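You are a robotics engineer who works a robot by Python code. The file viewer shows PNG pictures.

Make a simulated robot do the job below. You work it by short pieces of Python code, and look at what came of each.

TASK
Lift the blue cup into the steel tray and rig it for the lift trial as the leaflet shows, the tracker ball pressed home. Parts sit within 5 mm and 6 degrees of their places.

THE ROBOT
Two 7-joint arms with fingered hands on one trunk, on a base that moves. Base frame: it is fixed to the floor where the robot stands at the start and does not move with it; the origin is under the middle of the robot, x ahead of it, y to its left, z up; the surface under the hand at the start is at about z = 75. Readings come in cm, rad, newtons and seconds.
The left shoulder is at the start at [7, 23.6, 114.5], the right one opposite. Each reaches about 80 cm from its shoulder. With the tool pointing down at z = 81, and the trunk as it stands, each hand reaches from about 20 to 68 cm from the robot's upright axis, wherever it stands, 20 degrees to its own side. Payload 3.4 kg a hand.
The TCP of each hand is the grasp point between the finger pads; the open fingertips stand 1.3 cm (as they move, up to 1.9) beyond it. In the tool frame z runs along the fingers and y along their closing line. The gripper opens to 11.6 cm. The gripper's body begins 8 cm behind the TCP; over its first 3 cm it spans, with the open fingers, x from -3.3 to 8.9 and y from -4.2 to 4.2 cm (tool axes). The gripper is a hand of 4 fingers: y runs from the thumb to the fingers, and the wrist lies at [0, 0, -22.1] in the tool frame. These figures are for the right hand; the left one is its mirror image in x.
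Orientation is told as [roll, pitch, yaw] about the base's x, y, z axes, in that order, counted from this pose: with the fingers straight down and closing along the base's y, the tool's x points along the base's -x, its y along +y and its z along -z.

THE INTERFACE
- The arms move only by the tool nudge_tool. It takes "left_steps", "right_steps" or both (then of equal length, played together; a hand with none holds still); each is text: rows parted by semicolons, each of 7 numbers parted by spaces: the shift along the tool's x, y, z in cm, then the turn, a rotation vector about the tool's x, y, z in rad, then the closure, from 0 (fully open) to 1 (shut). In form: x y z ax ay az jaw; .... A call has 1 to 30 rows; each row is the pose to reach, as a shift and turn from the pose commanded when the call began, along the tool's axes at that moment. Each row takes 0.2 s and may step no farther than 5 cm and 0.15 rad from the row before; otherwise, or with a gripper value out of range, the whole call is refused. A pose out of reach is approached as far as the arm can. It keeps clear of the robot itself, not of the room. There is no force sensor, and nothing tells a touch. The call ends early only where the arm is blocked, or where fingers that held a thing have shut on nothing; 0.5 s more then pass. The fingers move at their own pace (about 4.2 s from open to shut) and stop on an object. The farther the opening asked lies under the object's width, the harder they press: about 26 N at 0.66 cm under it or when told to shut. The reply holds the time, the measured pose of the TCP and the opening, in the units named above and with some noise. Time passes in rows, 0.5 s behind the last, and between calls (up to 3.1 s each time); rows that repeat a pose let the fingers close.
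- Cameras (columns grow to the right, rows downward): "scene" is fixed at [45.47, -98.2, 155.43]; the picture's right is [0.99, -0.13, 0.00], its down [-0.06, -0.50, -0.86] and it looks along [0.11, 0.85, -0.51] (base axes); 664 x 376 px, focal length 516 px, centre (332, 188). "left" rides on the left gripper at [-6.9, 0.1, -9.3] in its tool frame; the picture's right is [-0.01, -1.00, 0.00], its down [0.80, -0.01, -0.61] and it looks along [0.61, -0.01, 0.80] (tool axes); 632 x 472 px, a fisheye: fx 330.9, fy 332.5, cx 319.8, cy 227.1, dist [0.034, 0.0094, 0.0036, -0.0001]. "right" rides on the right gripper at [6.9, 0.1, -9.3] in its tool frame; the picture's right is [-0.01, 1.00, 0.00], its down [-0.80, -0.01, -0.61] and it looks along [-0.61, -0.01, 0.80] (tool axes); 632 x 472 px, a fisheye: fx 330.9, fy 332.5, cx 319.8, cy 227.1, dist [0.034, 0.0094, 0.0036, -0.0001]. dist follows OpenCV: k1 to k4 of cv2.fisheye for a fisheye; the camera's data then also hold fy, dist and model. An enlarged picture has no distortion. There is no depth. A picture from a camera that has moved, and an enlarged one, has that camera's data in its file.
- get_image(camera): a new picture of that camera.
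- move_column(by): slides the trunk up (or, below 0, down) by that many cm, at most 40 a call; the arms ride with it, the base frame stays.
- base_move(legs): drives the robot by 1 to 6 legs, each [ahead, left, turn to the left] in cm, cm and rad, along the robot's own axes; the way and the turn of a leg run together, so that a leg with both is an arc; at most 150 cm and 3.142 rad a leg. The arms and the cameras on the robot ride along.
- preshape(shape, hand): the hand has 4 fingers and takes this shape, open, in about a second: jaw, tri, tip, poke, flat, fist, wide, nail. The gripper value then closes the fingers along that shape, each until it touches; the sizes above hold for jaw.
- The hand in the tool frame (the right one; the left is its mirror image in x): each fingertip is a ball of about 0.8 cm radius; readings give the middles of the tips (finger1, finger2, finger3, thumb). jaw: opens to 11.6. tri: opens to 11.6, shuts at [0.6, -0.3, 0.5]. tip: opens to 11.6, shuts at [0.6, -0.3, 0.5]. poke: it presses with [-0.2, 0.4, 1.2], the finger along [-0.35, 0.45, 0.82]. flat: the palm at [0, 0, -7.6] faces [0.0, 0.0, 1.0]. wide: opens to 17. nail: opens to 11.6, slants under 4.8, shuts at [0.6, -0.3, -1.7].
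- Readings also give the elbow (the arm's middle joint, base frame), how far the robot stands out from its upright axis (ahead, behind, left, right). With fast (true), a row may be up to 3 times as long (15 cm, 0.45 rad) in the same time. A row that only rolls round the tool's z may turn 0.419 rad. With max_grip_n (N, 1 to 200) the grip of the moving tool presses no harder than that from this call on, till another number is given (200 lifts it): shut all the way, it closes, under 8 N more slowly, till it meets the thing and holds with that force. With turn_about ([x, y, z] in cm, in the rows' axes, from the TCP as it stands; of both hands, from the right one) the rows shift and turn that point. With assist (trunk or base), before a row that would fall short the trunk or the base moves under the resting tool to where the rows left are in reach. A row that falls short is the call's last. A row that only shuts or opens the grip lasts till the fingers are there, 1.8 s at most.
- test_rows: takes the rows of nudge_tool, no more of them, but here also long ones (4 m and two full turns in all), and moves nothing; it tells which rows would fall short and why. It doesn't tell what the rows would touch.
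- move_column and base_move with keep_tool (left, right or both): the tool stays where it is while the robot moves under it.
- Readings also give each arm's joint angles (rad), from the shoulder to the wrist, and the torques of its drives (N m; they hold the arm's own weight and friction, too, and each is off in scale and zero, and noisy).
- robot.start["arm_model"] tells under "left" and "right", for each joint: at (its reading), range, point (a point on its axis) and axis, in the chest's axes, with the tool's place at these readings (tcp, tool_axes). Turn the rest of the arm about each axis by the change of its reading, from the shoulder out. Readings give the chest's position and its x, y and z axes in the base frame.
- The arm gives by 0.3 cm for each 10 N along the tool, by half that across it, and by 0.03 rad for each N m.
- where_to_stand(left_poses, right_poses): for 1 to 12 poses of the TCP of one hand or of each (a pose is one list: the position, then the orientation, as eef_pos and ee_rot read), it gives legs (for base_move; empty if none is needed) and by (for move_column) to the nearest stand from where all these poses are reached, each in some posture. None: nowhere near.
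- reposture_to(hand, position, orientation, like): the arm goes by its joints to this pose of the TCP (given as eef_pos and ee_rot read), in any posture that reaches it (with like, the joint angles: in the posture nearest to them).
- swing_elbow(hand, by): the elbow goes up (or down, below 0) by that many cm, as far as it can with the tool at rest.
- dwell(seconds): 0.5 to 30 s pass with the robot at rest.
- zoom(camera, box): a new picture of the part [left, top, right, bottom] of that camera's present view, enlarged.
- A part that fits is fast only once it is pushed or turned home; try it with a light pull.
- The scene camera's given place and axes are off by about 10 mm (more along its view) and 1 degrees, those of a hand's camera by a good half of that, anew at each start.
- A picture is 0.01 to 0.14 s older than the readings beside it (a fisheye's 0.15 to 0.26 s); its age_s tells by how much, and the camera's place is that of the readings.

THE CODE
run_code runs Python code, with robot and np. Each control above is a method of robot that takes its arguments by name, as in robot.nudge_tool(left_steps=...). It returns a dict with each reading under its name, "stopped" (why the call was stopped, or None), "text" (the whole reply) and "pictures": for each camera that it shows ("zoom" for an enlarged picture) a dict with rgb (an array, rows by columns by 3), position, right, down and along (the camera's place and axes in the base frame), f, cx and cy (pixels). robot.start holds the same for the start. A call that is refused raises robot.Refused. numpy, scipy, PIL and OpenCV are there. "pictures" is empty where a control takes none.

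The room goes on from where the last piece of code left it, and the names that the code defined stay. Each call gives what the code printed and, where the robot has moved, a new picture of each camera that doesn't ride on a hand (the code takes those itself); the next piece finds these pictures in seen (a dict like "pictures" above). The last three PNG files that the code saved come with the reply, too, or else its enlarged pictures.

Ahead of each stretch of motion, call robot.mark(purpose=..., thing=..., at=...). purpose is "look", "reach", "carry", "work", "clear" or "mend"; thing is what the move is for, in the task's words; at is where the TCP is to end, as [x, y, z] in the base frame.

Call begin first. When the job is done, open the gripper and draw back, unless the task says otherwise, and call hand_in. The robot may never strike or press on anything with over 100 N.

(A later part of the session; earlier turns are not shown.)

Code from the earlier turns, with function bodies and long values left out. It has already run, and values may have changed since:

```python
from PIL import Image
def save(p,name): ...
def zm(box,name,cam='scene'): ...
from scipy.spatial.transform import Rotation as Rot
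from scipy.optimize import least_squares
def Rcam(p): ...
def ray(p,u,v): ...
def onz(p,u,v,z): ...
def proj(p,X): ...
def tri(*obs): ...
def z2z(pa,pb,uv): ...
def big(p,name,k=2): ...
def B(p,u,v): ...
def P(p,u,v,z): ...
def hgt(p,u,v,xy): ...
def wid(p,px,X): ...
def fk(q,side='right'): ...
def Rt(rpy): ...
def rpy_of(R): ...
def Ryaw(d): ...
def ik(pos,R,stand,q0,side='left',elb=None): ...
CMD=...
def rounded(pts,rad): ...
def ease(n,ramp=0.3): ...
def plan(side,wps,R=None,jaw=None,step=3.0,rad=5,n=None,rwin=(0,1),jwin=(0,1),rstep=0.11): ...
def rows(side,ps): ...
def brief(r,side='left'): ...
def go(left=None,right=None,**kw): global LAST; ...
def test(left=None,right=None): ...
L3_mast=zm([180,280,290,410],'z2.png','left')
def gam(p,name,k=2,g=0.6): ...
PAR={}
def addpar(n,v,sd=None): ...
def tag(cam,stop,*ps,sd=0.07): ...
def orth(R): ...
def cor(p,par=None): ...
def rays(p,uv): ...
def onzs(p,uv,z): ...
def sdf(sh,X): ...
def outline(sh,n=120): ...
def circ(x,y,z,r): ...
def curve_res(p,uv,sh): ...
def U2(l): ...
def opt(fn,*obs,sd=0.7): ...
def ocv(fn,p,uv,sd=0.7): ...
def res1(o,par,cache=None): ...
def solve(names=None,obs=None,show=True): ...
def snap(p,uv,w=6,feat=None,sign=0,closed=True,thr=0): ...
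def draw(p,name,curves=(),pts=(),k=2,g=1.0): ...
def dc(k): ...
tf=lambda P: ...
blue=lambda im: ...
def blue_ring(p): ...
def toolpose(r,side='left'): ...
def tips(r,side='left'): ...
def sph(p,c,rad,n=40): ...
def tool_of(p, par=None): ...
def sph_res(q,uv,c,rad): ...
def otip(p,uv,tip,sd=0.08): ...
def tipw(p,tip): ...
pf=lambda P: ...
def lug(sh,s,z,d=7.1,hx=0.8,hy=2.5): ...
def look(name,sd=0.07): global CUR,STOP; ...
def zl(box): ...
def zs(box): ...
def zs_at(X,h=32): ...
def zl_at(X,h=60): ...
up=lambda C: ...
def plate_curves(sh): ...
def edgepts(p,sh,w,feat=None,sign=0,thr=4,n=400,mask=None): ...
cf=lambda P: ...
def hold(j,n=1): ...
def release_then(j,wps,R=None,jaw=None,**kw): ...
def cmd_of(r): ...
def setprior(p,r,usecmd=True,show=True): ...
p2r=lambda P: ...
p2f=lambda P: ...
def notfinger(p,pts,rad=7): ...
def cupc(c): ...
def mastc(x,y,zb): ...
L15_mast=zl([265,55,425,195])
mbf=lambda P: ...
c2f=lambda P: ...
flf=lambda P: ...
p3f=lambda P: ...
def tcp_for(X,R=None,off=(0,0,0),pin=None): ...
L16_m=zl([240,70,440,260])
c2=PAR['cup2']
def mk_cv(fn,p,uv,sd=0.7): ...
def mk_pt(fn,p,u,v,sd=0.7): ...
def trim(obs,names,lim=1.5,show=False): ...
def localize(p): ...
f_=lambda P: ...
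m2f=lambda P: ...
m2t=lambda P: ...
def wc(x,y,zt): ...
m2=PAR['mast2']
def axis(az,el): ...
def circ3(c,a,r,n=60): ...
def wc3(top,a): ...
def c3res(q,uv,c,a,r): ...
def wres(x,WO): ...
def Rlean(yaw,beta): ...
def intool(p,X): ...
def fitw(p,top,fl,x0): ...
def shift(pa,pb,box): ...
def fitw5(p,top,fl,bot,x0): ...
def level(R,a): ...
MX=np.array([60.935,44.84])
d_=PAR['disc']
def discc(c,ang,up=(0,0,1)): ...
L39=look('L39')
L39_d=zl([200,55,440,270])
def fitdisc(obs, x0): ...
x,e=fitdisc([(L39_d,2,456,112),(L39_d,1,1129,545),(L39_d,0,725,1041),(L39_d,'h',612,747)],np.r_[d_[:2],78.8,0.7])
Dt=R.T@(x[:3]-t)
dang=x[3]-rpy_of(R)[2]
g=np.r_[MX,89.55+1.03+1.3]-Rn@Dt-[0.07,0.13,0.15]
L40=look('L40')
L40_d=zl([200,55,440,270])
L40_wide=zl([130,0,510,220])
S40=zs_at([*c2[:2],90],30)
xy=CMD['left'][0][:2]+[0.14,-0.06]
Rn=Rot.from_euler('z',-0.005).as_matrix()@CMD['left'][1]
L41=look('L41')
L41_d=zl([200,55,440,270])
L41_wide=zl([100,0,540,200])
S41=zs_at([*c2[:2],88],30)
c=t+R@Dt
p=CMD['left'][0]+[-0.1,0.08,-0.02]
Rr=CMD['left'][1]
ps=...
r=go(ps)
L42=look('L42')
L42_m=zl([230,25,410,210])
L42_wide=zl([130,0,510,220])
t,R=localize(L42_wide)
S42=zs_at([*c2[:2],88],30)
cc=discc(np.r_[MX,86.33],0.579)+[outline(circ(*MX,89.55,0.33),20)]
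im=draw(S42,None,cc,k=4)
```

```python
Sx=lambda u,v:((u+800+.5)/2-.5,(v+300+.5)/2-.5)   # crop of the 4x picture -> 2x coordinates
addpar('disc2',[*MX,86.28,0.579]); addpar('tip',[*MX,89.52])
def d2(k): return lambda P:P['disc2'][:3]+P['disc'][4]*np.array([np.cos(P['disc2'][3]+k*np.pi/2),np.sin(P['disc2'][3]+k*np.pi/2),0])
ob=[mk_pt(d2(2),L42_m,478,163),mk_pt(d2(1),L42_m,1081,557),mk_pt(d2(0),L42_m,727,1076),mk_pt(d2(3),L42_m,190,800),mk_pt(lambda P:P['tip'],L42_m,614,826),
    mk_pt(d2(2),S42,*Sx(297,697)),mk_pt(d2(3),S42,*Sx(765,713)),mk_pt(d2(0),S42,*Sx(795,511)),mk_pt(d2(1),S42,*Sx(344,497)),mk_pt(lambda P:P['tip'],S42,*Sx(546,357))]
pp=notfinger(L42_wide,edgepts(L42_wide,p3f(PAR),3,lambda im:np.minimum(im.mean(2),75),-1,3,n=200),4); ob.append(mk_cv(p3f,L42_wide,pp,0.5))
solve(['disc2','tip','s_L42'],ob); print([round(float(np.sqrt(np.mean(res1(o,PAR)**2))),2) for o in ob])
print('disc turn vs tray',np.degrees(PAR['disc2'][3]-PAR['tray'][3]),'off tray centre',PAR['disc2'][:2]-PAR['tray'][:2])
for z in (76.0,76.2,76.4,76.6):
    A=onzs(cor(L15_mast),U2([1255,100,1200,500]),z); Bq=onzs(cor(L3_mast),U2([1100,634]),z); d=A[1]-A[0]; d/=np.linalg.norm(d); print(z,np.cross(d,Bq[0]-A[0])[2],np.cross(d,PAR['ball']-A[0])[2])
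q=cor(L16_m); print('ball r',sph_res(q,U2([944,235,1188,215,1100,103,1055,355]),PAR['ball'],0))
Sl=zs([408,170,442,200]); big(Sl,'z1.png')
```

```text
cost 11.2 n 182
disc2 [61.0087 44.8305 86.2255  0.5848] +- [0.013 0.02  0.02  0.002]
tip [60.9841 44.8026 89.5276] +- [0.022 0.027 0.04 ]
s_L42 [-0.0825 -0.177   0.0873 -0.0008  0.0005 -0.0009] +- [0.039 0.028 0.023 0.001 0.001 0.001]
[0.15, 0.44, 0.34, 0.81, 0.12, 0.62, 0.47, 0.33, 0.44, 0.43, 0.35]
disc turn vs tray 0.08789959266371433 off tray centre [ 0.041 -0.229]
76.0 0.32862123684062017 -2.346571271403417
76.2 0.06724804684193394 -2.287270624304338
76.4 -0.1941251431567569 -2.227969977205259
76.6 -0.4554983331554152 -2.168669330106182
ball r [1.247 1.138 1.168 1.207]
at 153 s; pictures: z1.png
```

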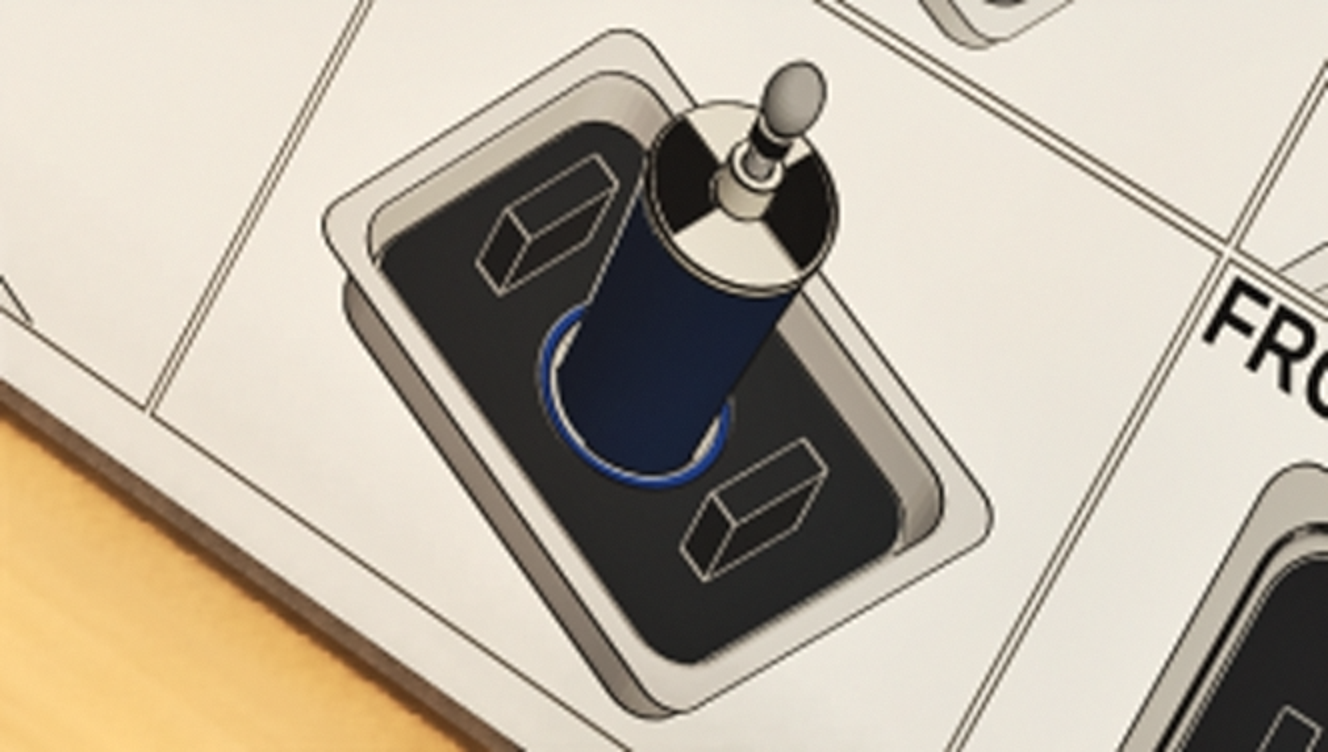

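```python
b=PAR['ball']; Rr=Ryaw(-160); g=tcp_for(b+[0,0,0.07],R=Rr,off=(0.02,0.05,0.12))
robot.mark(purpose='reach',thing='tracker ball',at=[float(v) for v in g])
ps=plan('left',[[73,36,92.5],[*g[:2],86],[*g[:2],81.3]],Rr,jaw=0.69,step=2.8,rad=7)
test(ps); r=go(ps)
L43=look('L43'); RD43=r; setprior(L43,r); L43_b=zl([265,90,375,200])
def ballc(p,c,up=(0,0,1)):
    up=np.array(up,float); up/=np.linalg.norm(up); return [sph(p,c,1.19,70),circ3(c-1.98*up,up,0.89,50),circ3(c-1.0*up,up,0.89,50)]
draw(L43_b,'z1.png',ballc(L43,b),g=0.6); S43=zs_at(b,16); draw(S43,'z2.png',ballc(S43,b),g=0.6)
```

```text
every row is in reach
left fingertips at the last pose, as now bent (base frame): [[84.0, 21.5, 81.0], [87.6, 22.9, 80.9], [85.8, 27.8, 81.0], [82.2, 26.6, 81.0]]
t 157.5 stopped None pos [84.78, 24.46, 81.3] rot [0.001, 0.0, -2.797] w 3.67
   cmd [84.939 24.646 81.3  ] [ 0.     0.    -2.793] q [1.246, 0.761, -1.372, 1.059, 1.381, -1.431, -0.935] tq [16.97, 2.16, 5.49, 1.58, -0.01, -0.02, 0.03] elb [55.06, 30.59, 108.14] chest [27.48, -10.02, 114.51]
L43 cam-cmd [-0.167 -0.106 -0.065] eef-cmd [-0.159 -0.186  0.   ] rot cam [-0.001  0.001 -0.004] rot eef [ 0.001  0.    -0.004]
at 157 s; pictures: scene, z1.png, z2.png
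```

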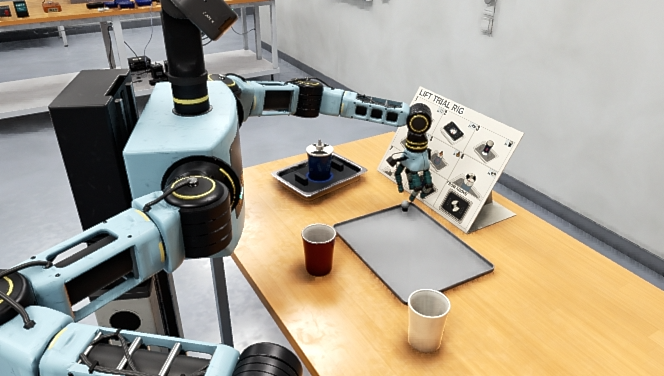

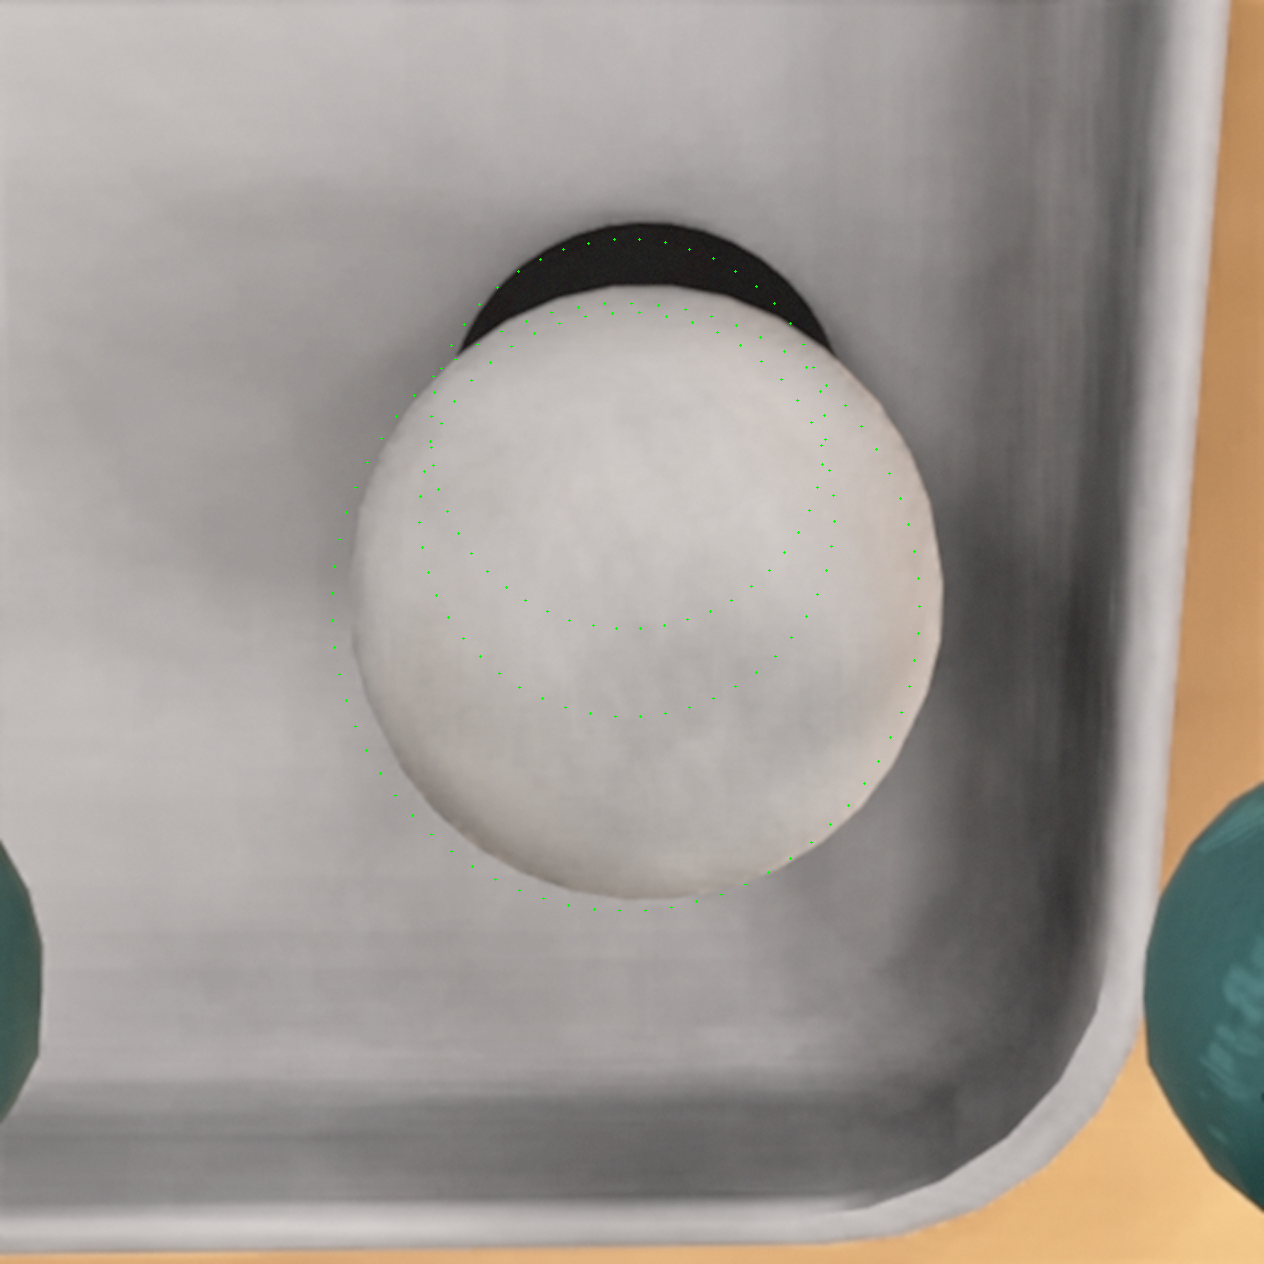

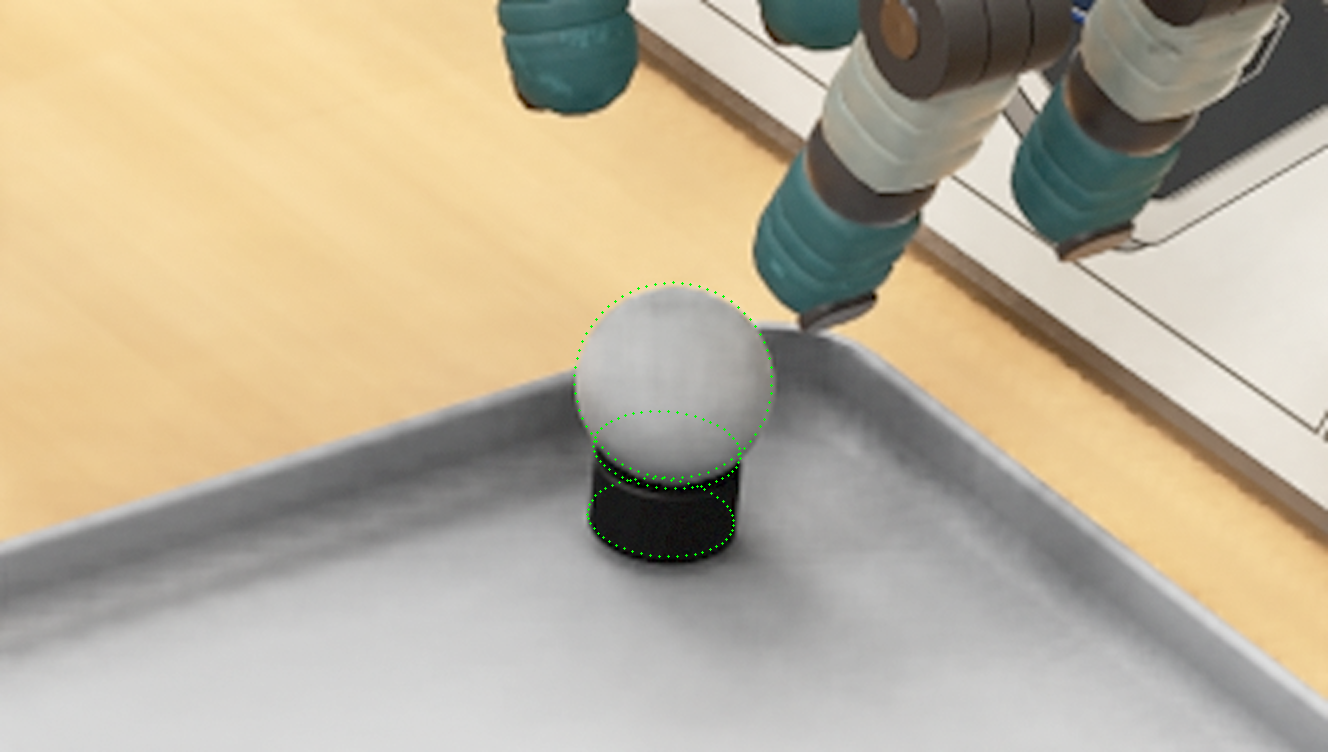

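```python
ob=[mk_pt(lambda P:P['ball'],L43_b,647,596)]; solve(['s_L43'],ob,show=False)
t,R=tool_of(L43); X=R.T@(b-t); print(X,sph_res(cor(L43_b),U2([351,595,944,595,647,284,647,900]),b,0))
g=CMD['left'][0]+R@(X-[-1.92,0.01,0.53])-[0,0,0.03]
r=go(plan('left',[g],step=1.1,jaw=0.72))
L44=look('L44'); RD44=r; setprior(L44,r); L44_b=zl([255,115,380,235]); t,R=tool_of(L44)
draw(L44_b,'z1.png',ballc(L44,b)+[sph(L44,t+R@np.array(f),0.8,80) for f in r['left_fingertips']],g=0.6); S44=zs_at(b,16); draw(S44,'z2.png',ballc(S44,b)+[sph(S44,t+R@np.array(f),0.8,50) for f in r['left_fingertips']],g=0.6)
print(R.T@(b-t),r['left_fingertips'])
```

```text
[-1.746 -0.183  3.963] [1.198 1.202 1.193 1.214]
t 159.0 stopped None pos [85.1, 24.9, 77.96] rot [0.001, 0.0, -2.797] w 3.05
   cmd [85.043 24.887 77.837] [ 0.     0.    -2.793] q [1.196, 0.714, -1.374, 0.962, 1.368, -1.367, -0.983] tq [16.88, 1.87, 5.09, 1.48, -0.09, 0.03, 0.0] elb [55.42, 29.35, 106.73] chest [27.48, -10.02, 114.51]
L44 cam-cmd [0.015 0.061 0.041] eef-cmd [0.057 0.013 0.123] rot cam [-0.001 -0.002 -0.003] rot eef [ 0.001  0.    -0.004]
[-2.06   0.177  0.572] [[-1.96, 2.39, 0.49], [1.91, 2.37, 0.48], [1.85, -2.36, 0.5], [-1.86, -2.34, 0.42]]
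at 159 s; pictures: scene, z1.png, z2.png
```

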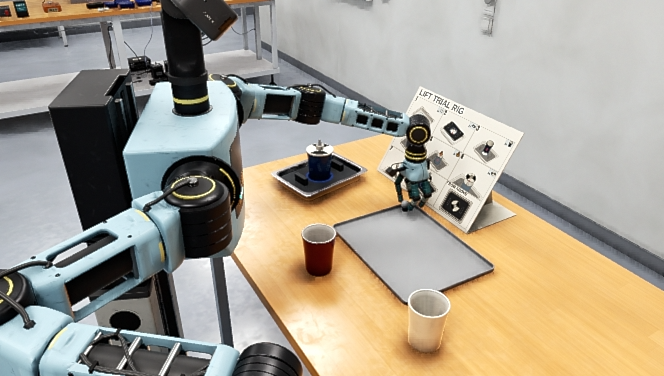

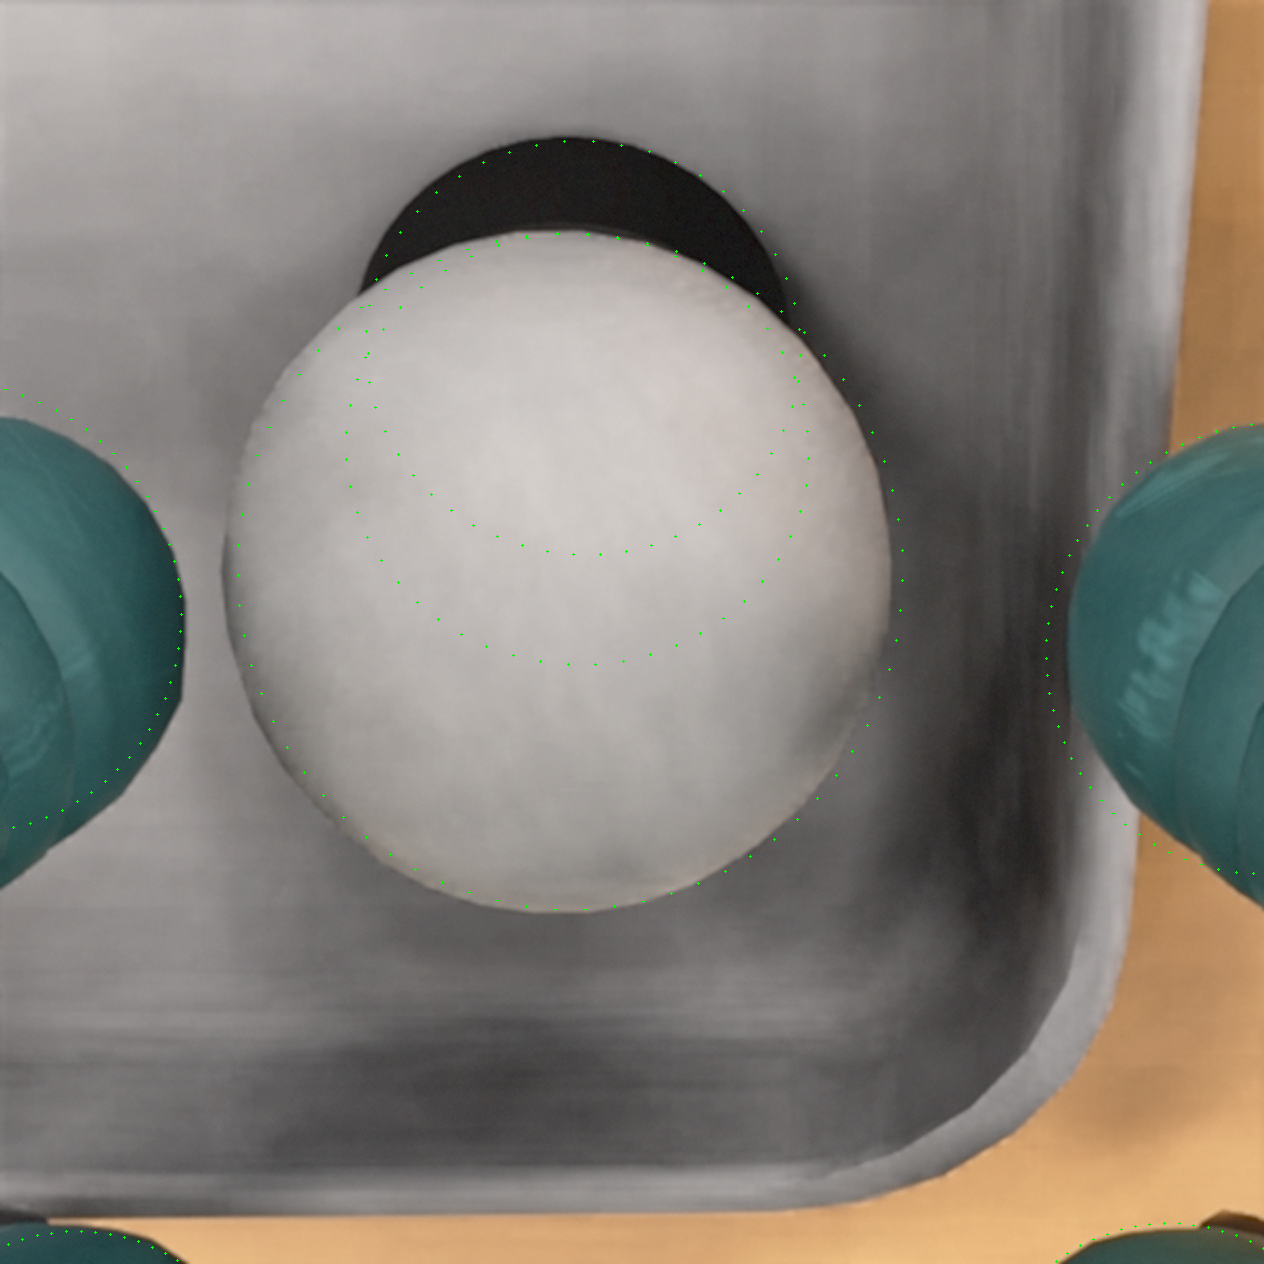

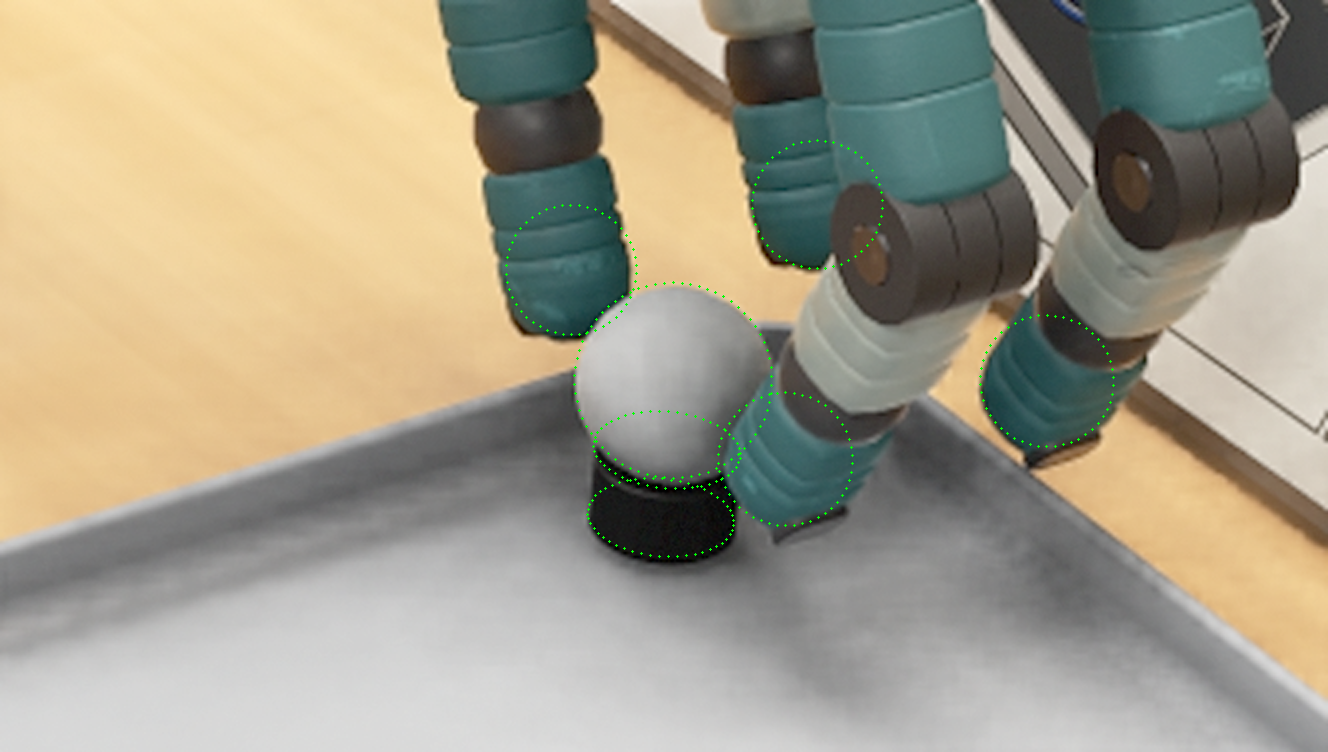

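```python
g=CMD['left'][0]+CMD['left'][1]@[-0.13,0.21,0.04]
r=go([(g,CMD['left'][1],0.72)]*2)
L45=look('L45'); RD45=r; setprior(L45,r); L45_b=zl([255,115,380,235]); t,R=tool_of(L45)
print(shift(L44_b,L45_b,(340,110,820,360)))
draw(L45_b,'z1.png',ballc(L45,t+R@[-1.92,0,0.5]),g=0.6)
```

```text
t 159.6 stopped None pos [85.04, 24.73, 77.9] rot [-0.001, 0.0, -2.797] w 3.05
   cmd [84.993 24.645 77.797] [ 0.     0.    -2.793] q [1.194, 0.712, -1.374, 0.967, 1.365, -1.365, -0.976] tq [17.04, 1.48, 5.08, 1.46, -0.03, 0.03, 0.04] elb [55.5, 29.54, 106.81] chest [27.49, -10.02, 114.51]
L45 cam-cmd [ 0.029  0.186 -0.044] eef-cmd [0.047 0.085 0.103] rot cam [ 0.     0.    -0.003] rot eef [-0.001  0.    -0.004]
(26, 26, 0.9)
at 160 s; pictures: scene, z1.png
```

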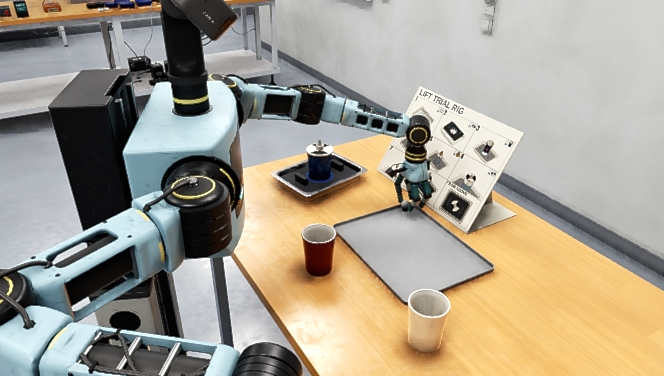

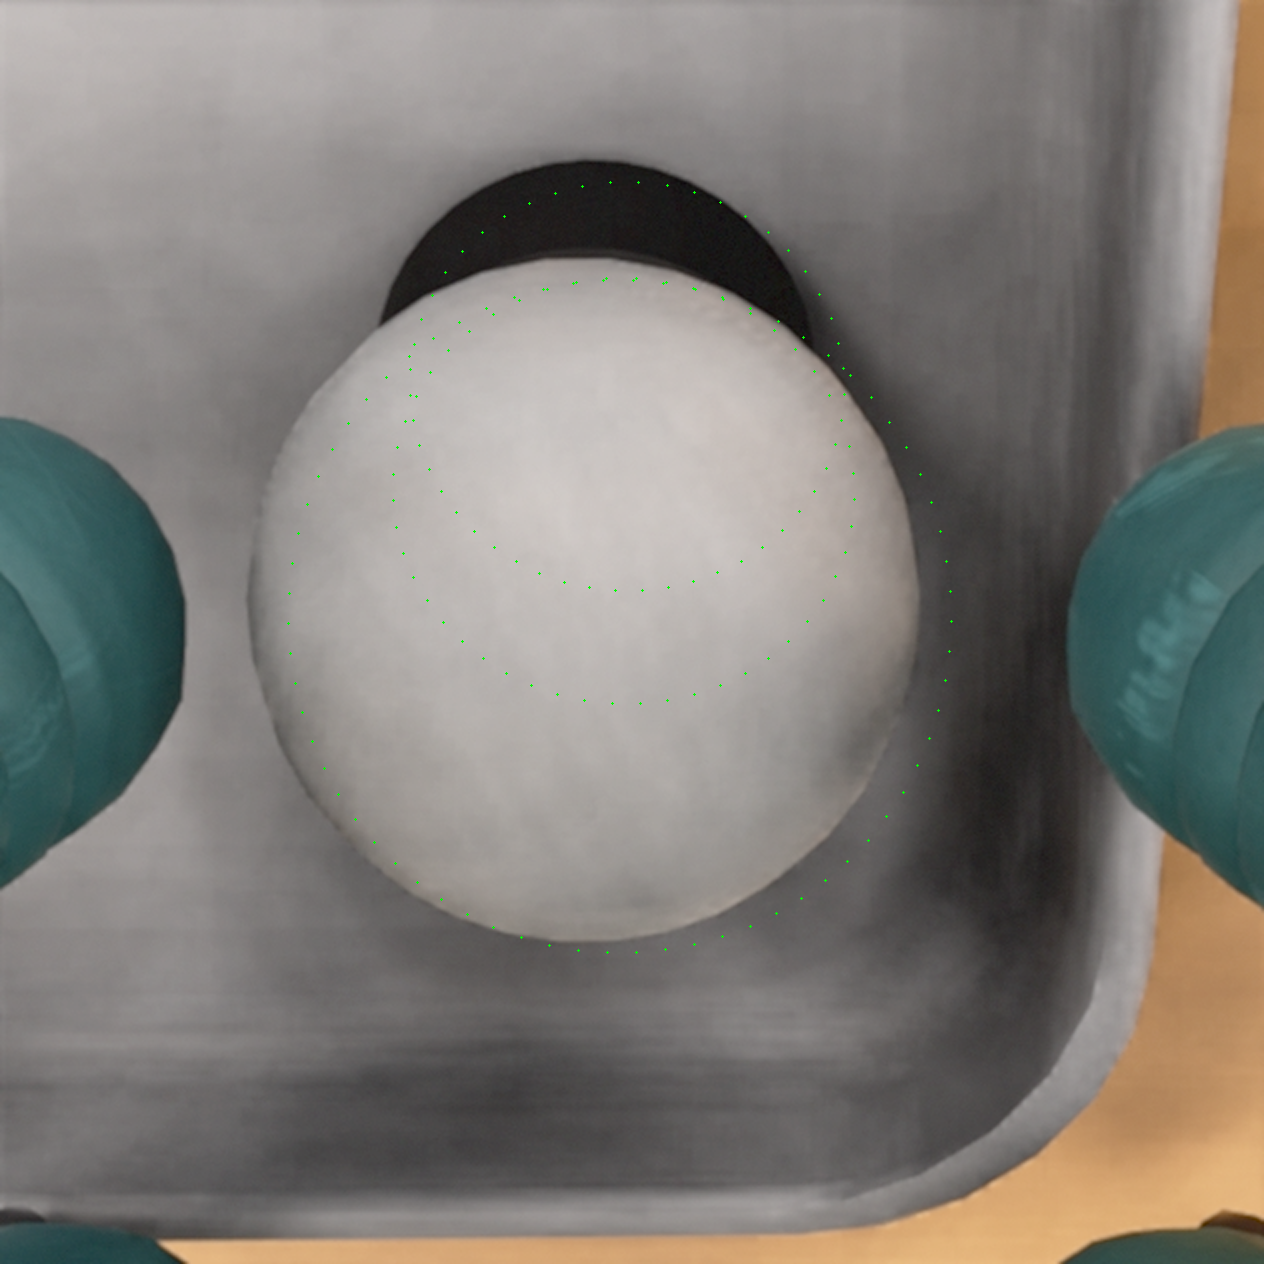

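```python
g=CMD['left'][0]+CMD['left'][1]@[-0.06,0.10,0.0]; Rr=CMD['left'][1]
r=go([(g,Rr,0.72),(g,Rr,0.74),(g,Rr,0.78),(g,Rr,0.96),(g,Rr,0.96),(g,Rr,0.96)],max_grip_n=14); print(r['left_fingertips'])
L46=look('L46'); RD46=r; setprior(L46,r); L46_b=zl([255,115,380,235]); t,R=tool_of(L46)
draw(L46_b,'z1.png',ballc(L46,t+R@[-1.92,0,0.45]),g=0.6); S46=zs_at(b,16); draw(S46,'z2.png',ballc(S46,b),g=0.6)
```

```text
t 161.3 stopped None pos [85.04, 24.66, 77.79] rot [0.001, 0.0, -2.795] w 1.99
   cmd [84.971 24.531 77.797] [ 0.     0.    -2.793] q [1.192, 0.712, -1.374, 0.969, 1.365, -1.365, -0.974] tq [18.05, 1.94, 5.16, 1.16, -0.03, -0.08, 0.02] elb [55.5, 29.54, 106.81] chest [27.49, -10.02, 114.51]
[[-1.91, 1.57, 0.41], [1.88, 0.59, -0.04], [1.87, -0.46, -0.01], [-1.86, -1.67, 0.38]]
L46 cam-cmd [-0.031  0.142 -0.049] eef-cmd [ 0.069  0.129 -0.007] rot cam [-0.001  0.001 -0.005] rot eef [ 0.001  0.    -0.002]
at 161 s; pictures: scene, z1.png, z2.png
```

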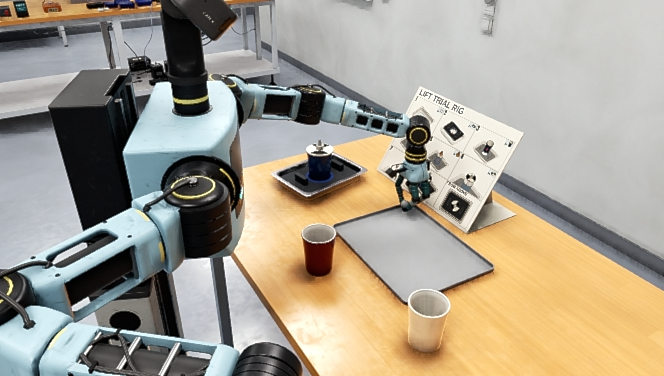

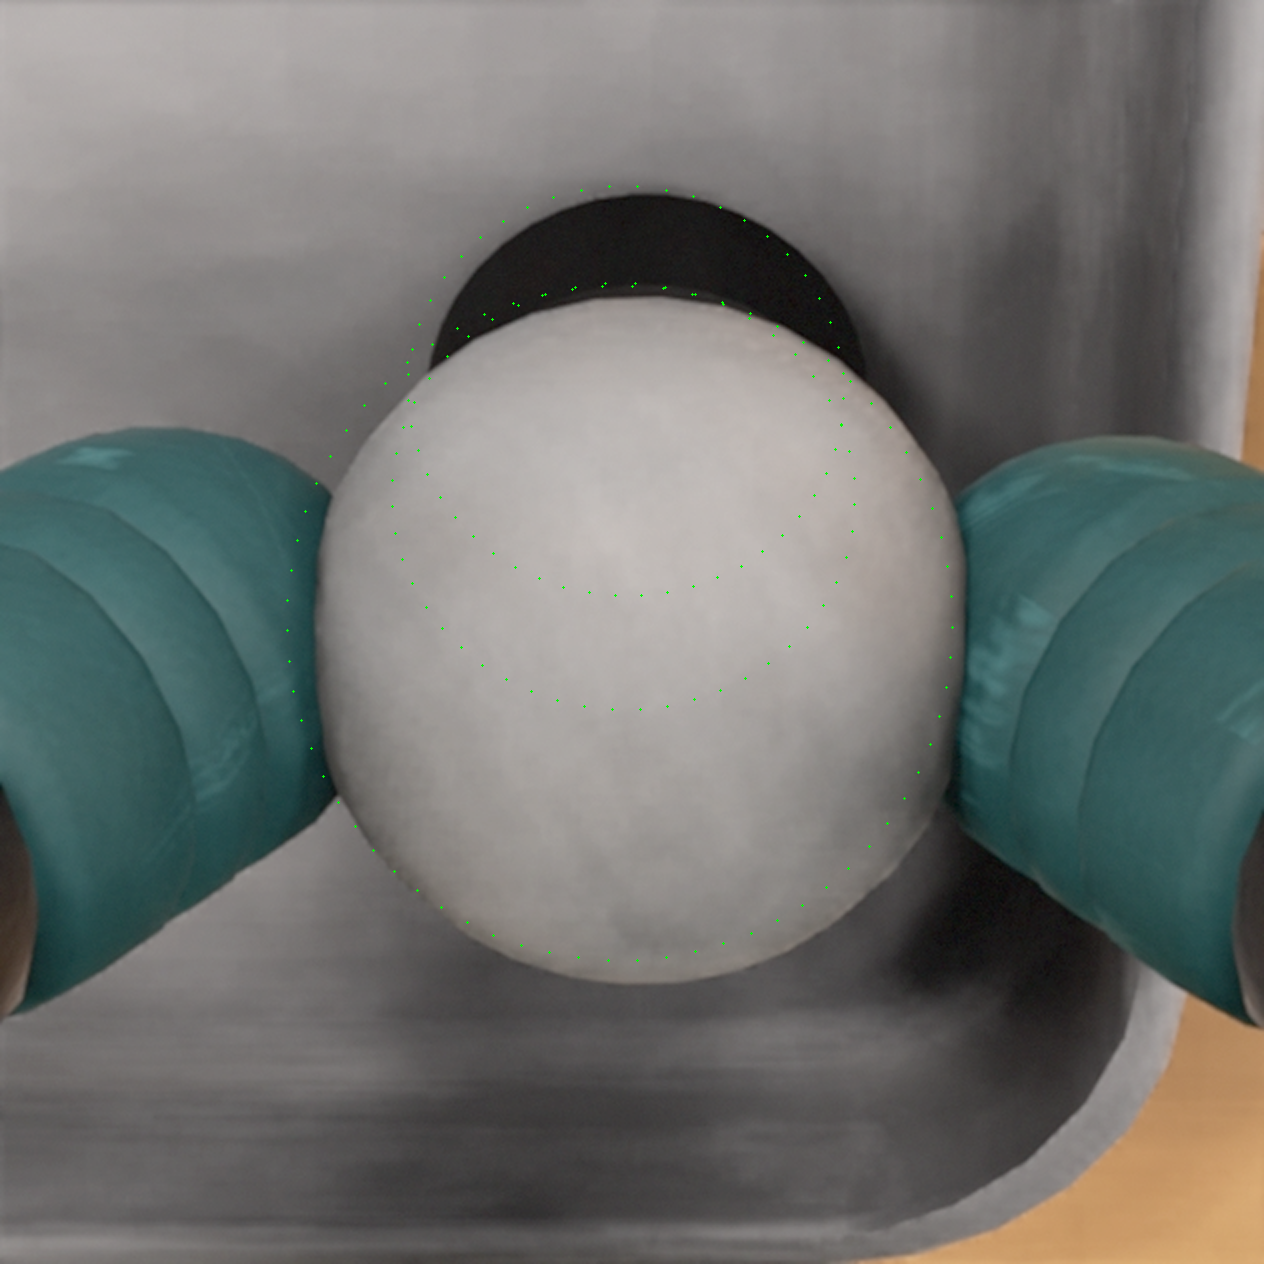

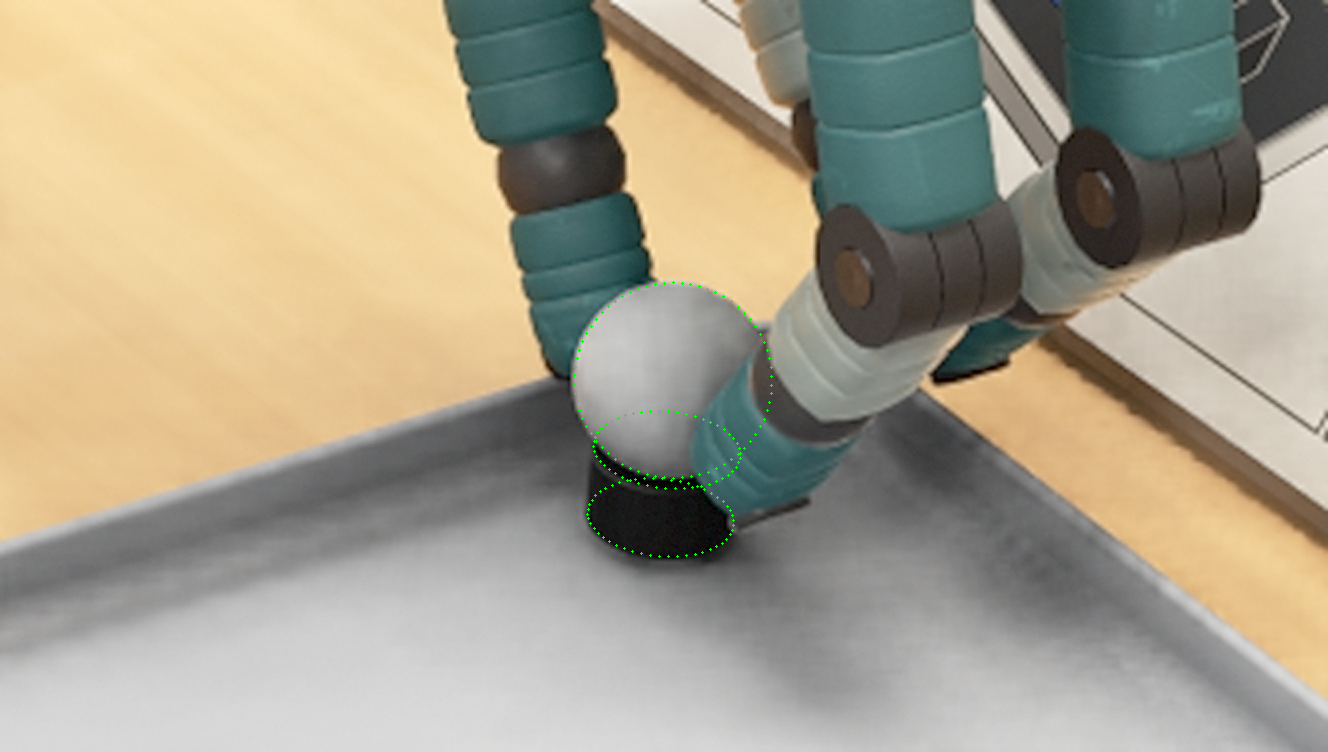

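```python
tip=np.array(PAR['tip'])
BT=np.array([-1.87,-0.07,0.42])
hover=tcp_for([tip[0],tip[1],tip[2]+2.0+1.2],pin=BT)
print(hover)
robot.mark(purpose='carry',thing='tracker ball',at=[float(x) for x in tcp_for([tip[0],tip[1],90.6],pin=BT)])
p0=CMD['left'][0].copy()
ps=plan('left',[p0+[0,0,3.0]],n=5)
r=go(ps,max_grip_n=14)
L47=look('L47'); setprior(L47,r)
L47_b=zl([255,115,380,235])
print(shift(L46_b,L47_b,[440,160,860,860]))
a=draw(L46_b,None,g=0.7); b=draw(L47_b,None,g=0.7)
Image.fromarray(np.hstack([a,b])).resize((a.shape[1],a.shape[0]//2)).save('cmp.png')
draw(L47,'L47.png',g=0.8);
```

```text
[62.765 45.376 93.148]
t 162.9 stopped None pos [84.9, 24.62, 80.68] rot [-0.001, 0.0, -2.797] w 1.98
   cmd [84.971 24.531 80.797] [ 0.     0.    -2.793] q [1.25, 0.75, -1.396, 1.035, 1.391, -1.41, -0.944] tq [18.25, 1.85, 5.43, 0.46, 0.02, -0.01, -0.01] elb [55.49, 30.36, 107.84] chest [27.48, -10.0, 114.81]
L47 cam-cmd [ 0.015  0.133 -0.235] eef-cmd [-0.071  0.089 -0.117] rot cam [-0.002  0.    -0.004] rot eef [-0.001  0.    -0.004]
(-6, -2, 0.94)
at 163 s; pictures: scene, cmp.png, L47.png
```

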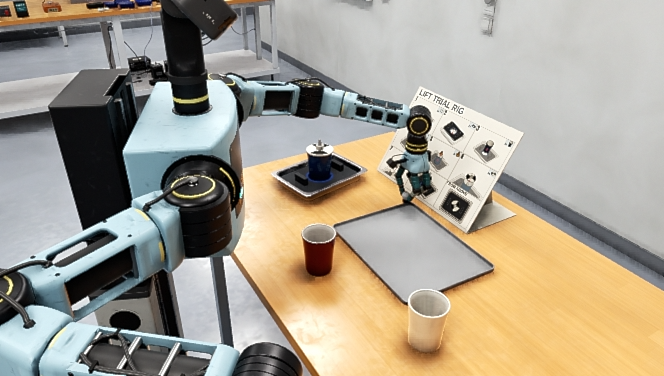

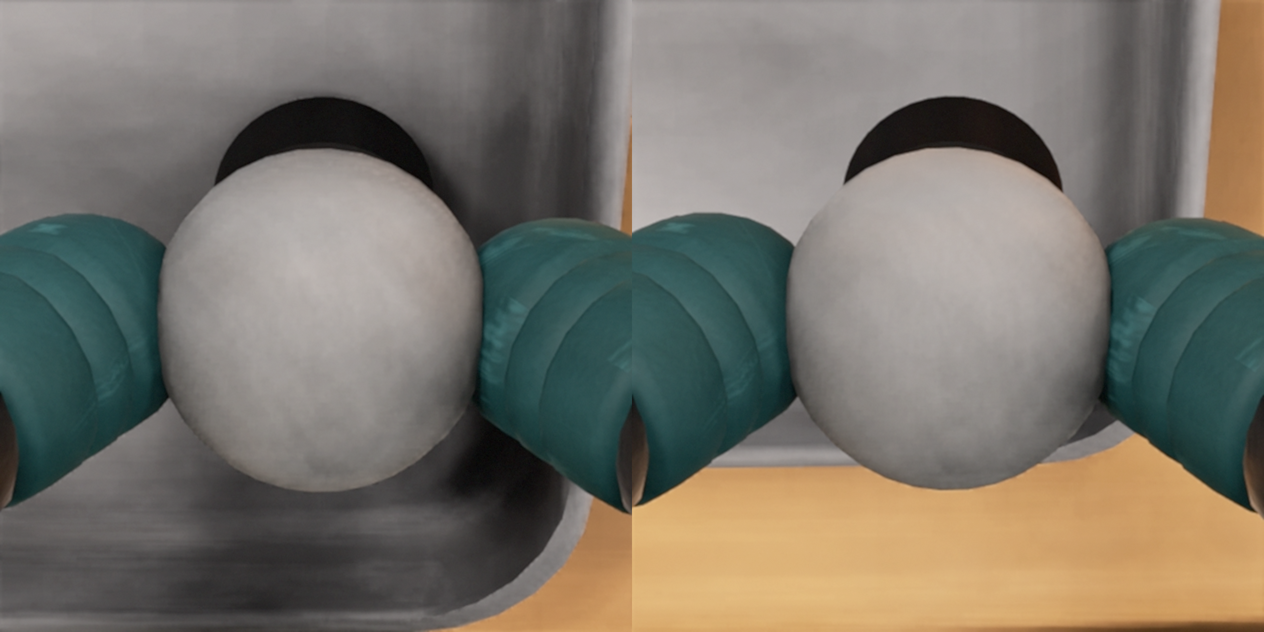

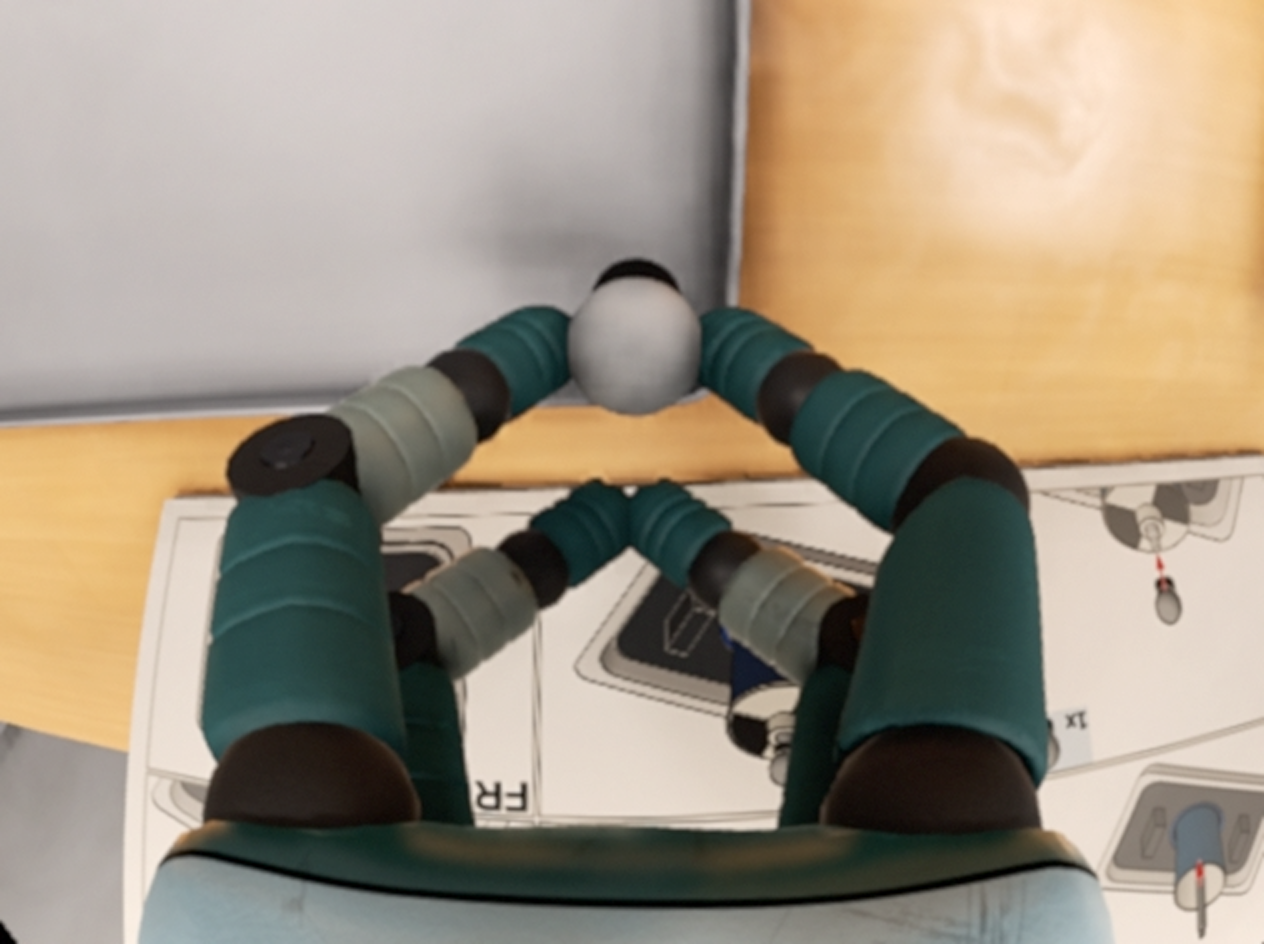

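```python
hover=tcp_for([tip[0],tip[1],tip[2]+2.0+2.2],pin=BT,off=(0,0.12,0.1))
ps=plan('left',[[82.5,26.5,89.5],[67,41,97.5],hover+[0,0,2.5],hover],step=2.6,rad=5)
print(len(ps)); print(np.array([p[0] for p in ps]))
tr=robot.test_rows(left_steps=rows('left',ps)); print(tr['text'])
```

```text
20
[[84.884 24.6   81.103]
 [84.629 24.803 82.001]
 [84.223 25.126 83.429]
 [83.683 25.56  85.285]
 [82.86  26.255 87.318]
 [81.649 27.331 89.18 ]
 [80.138 28.715 90.607]
 [78.455 30.284 91.588]
 [76.745 31.884 92.471]
 [75.034 33.484 93.353]
 [73.323 35.085 94.236]
 [71.612 36.685 95.119]
 [69.902 38.286 96.002]
 [68.177 39.906 96.816]
 [66.418 41.604 97.165]
 [64.789 43.223 97.003]
 [63.445 44.573 96.514]
 [62.831 45.19  95.321]
 [62.765 45.256 94.373]
 [62.765 45.256 94.048]]
every row is in reach
left fingertips at the last pose, as now bent (base frame): [[61.5, 43.2, 93.8], [64.8, 45.4, 94.2], [64.4, 46.4, 94.2], [60.4, 46.3, 93.8]]
at 163 s; pictures: scene
```

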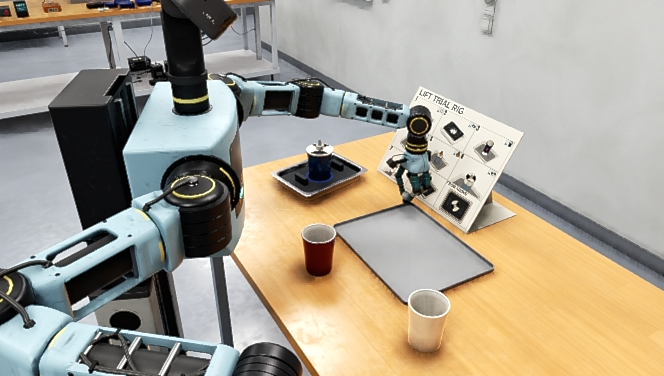

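```python
ps=plan('left',[[82.5,26.5,89.5],[68,40,96.0],hover+[0,0,1.6],hover],step=2.6,rad=5)
r=go(ps,max_grip_n=14)
L48=look('L48'); setprior(L48,r)
L48_w=zl([130,0,510,220]); t48,R48=localize(L48_w)
L48_b=zl([255,115,380,235])
print(shift(L47_b,L48_b,[440,160,860,860]))
L48_c=zl([258,60,378,180])
S48=zs_at([*c2[:2],90],30)
draw(L48,'L48.png',g=0.8)
bc=t48+R48@BT; print('ball',bc,'tip',tip,bc-tip)
draw(L48_c,'L48c.png',ballc(L48_c,bc)+[circ(tip[0],tip[1],tip[2],0.39)],g=0.7)
Image.fromarray(draw(S48,None,[],k=4,g=0.8)[100:1200,800:1900]).save('S48.png')
```

```text
t 167.7 stopped None pos [62.54, 45.33, 94.28] rot [0.001, 0.0, -2.795] w 1.99
   cmd [62.765 45.256 94.048] [ 0.     0.    -2.793] q [1.353, 1.752, -1.333, 1.698, 1.613, -1.588, -1.271] tq [6.12, 2.02, 7.11, 0.04, -0.02, -0.17, 0.02] elb [32.29, 41.05, 115.78] chest [27.36, -10.02, 114.63]
L48 cam-cmd [-0.116  0.05   0.295] eef-cmd [-0.225  0.074  0.232] rot cam [ 0.    -0.001 -0.003] rot eef [ 0.001  0.    -0.002]
loc [148, 108] [0.2, 0.39] tool [62.631 45.318 94.271] -cmd [-0.134  0.061  0.224] rpy [-0.    -0.001 -2.796]
(0, 0, 0.88)
ball [60.848 44.75  93.853] tip [60.984 44.803 89.528] [-0.136 -0.053  4.326]
Traceback (most recent call last):
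  File "code83", line 11, in <module>
    draw(L48_c,'L48c.png',ballc(L48_c,bc)+[circ(tip[0],tip[1],tip[2],0.39)],g=0.7)
    ~~~~^^^^^^^^^^^^^^^^^^^^^^^^^^^^^^^^^^^^^^^^^^^^^^^^^^^^^^^^^^^^^^^^^^^^^^^^^^
  File "code19", line 85, in draw
    for u,v in (proj(q,C)+.5)*k-.5: cv2.circle(im,(int(round(u)),int(round(v))),1,(0,255,0),-1)
                ~~~~^^^^^
  File "code5", line 14, in proj
    X=np.atleast_2d(np.array(X,float)); c=(X-np.array(p['position']))@np.linalg.inv(Rcam(p)).T
                                           ~^~~~~~~~~~~~~~~~~~~~~~~~
ValueError: operands could not be broadcast together with shapes (1,7) (3,)
at 168 s; pictures: scene, L48.png
```

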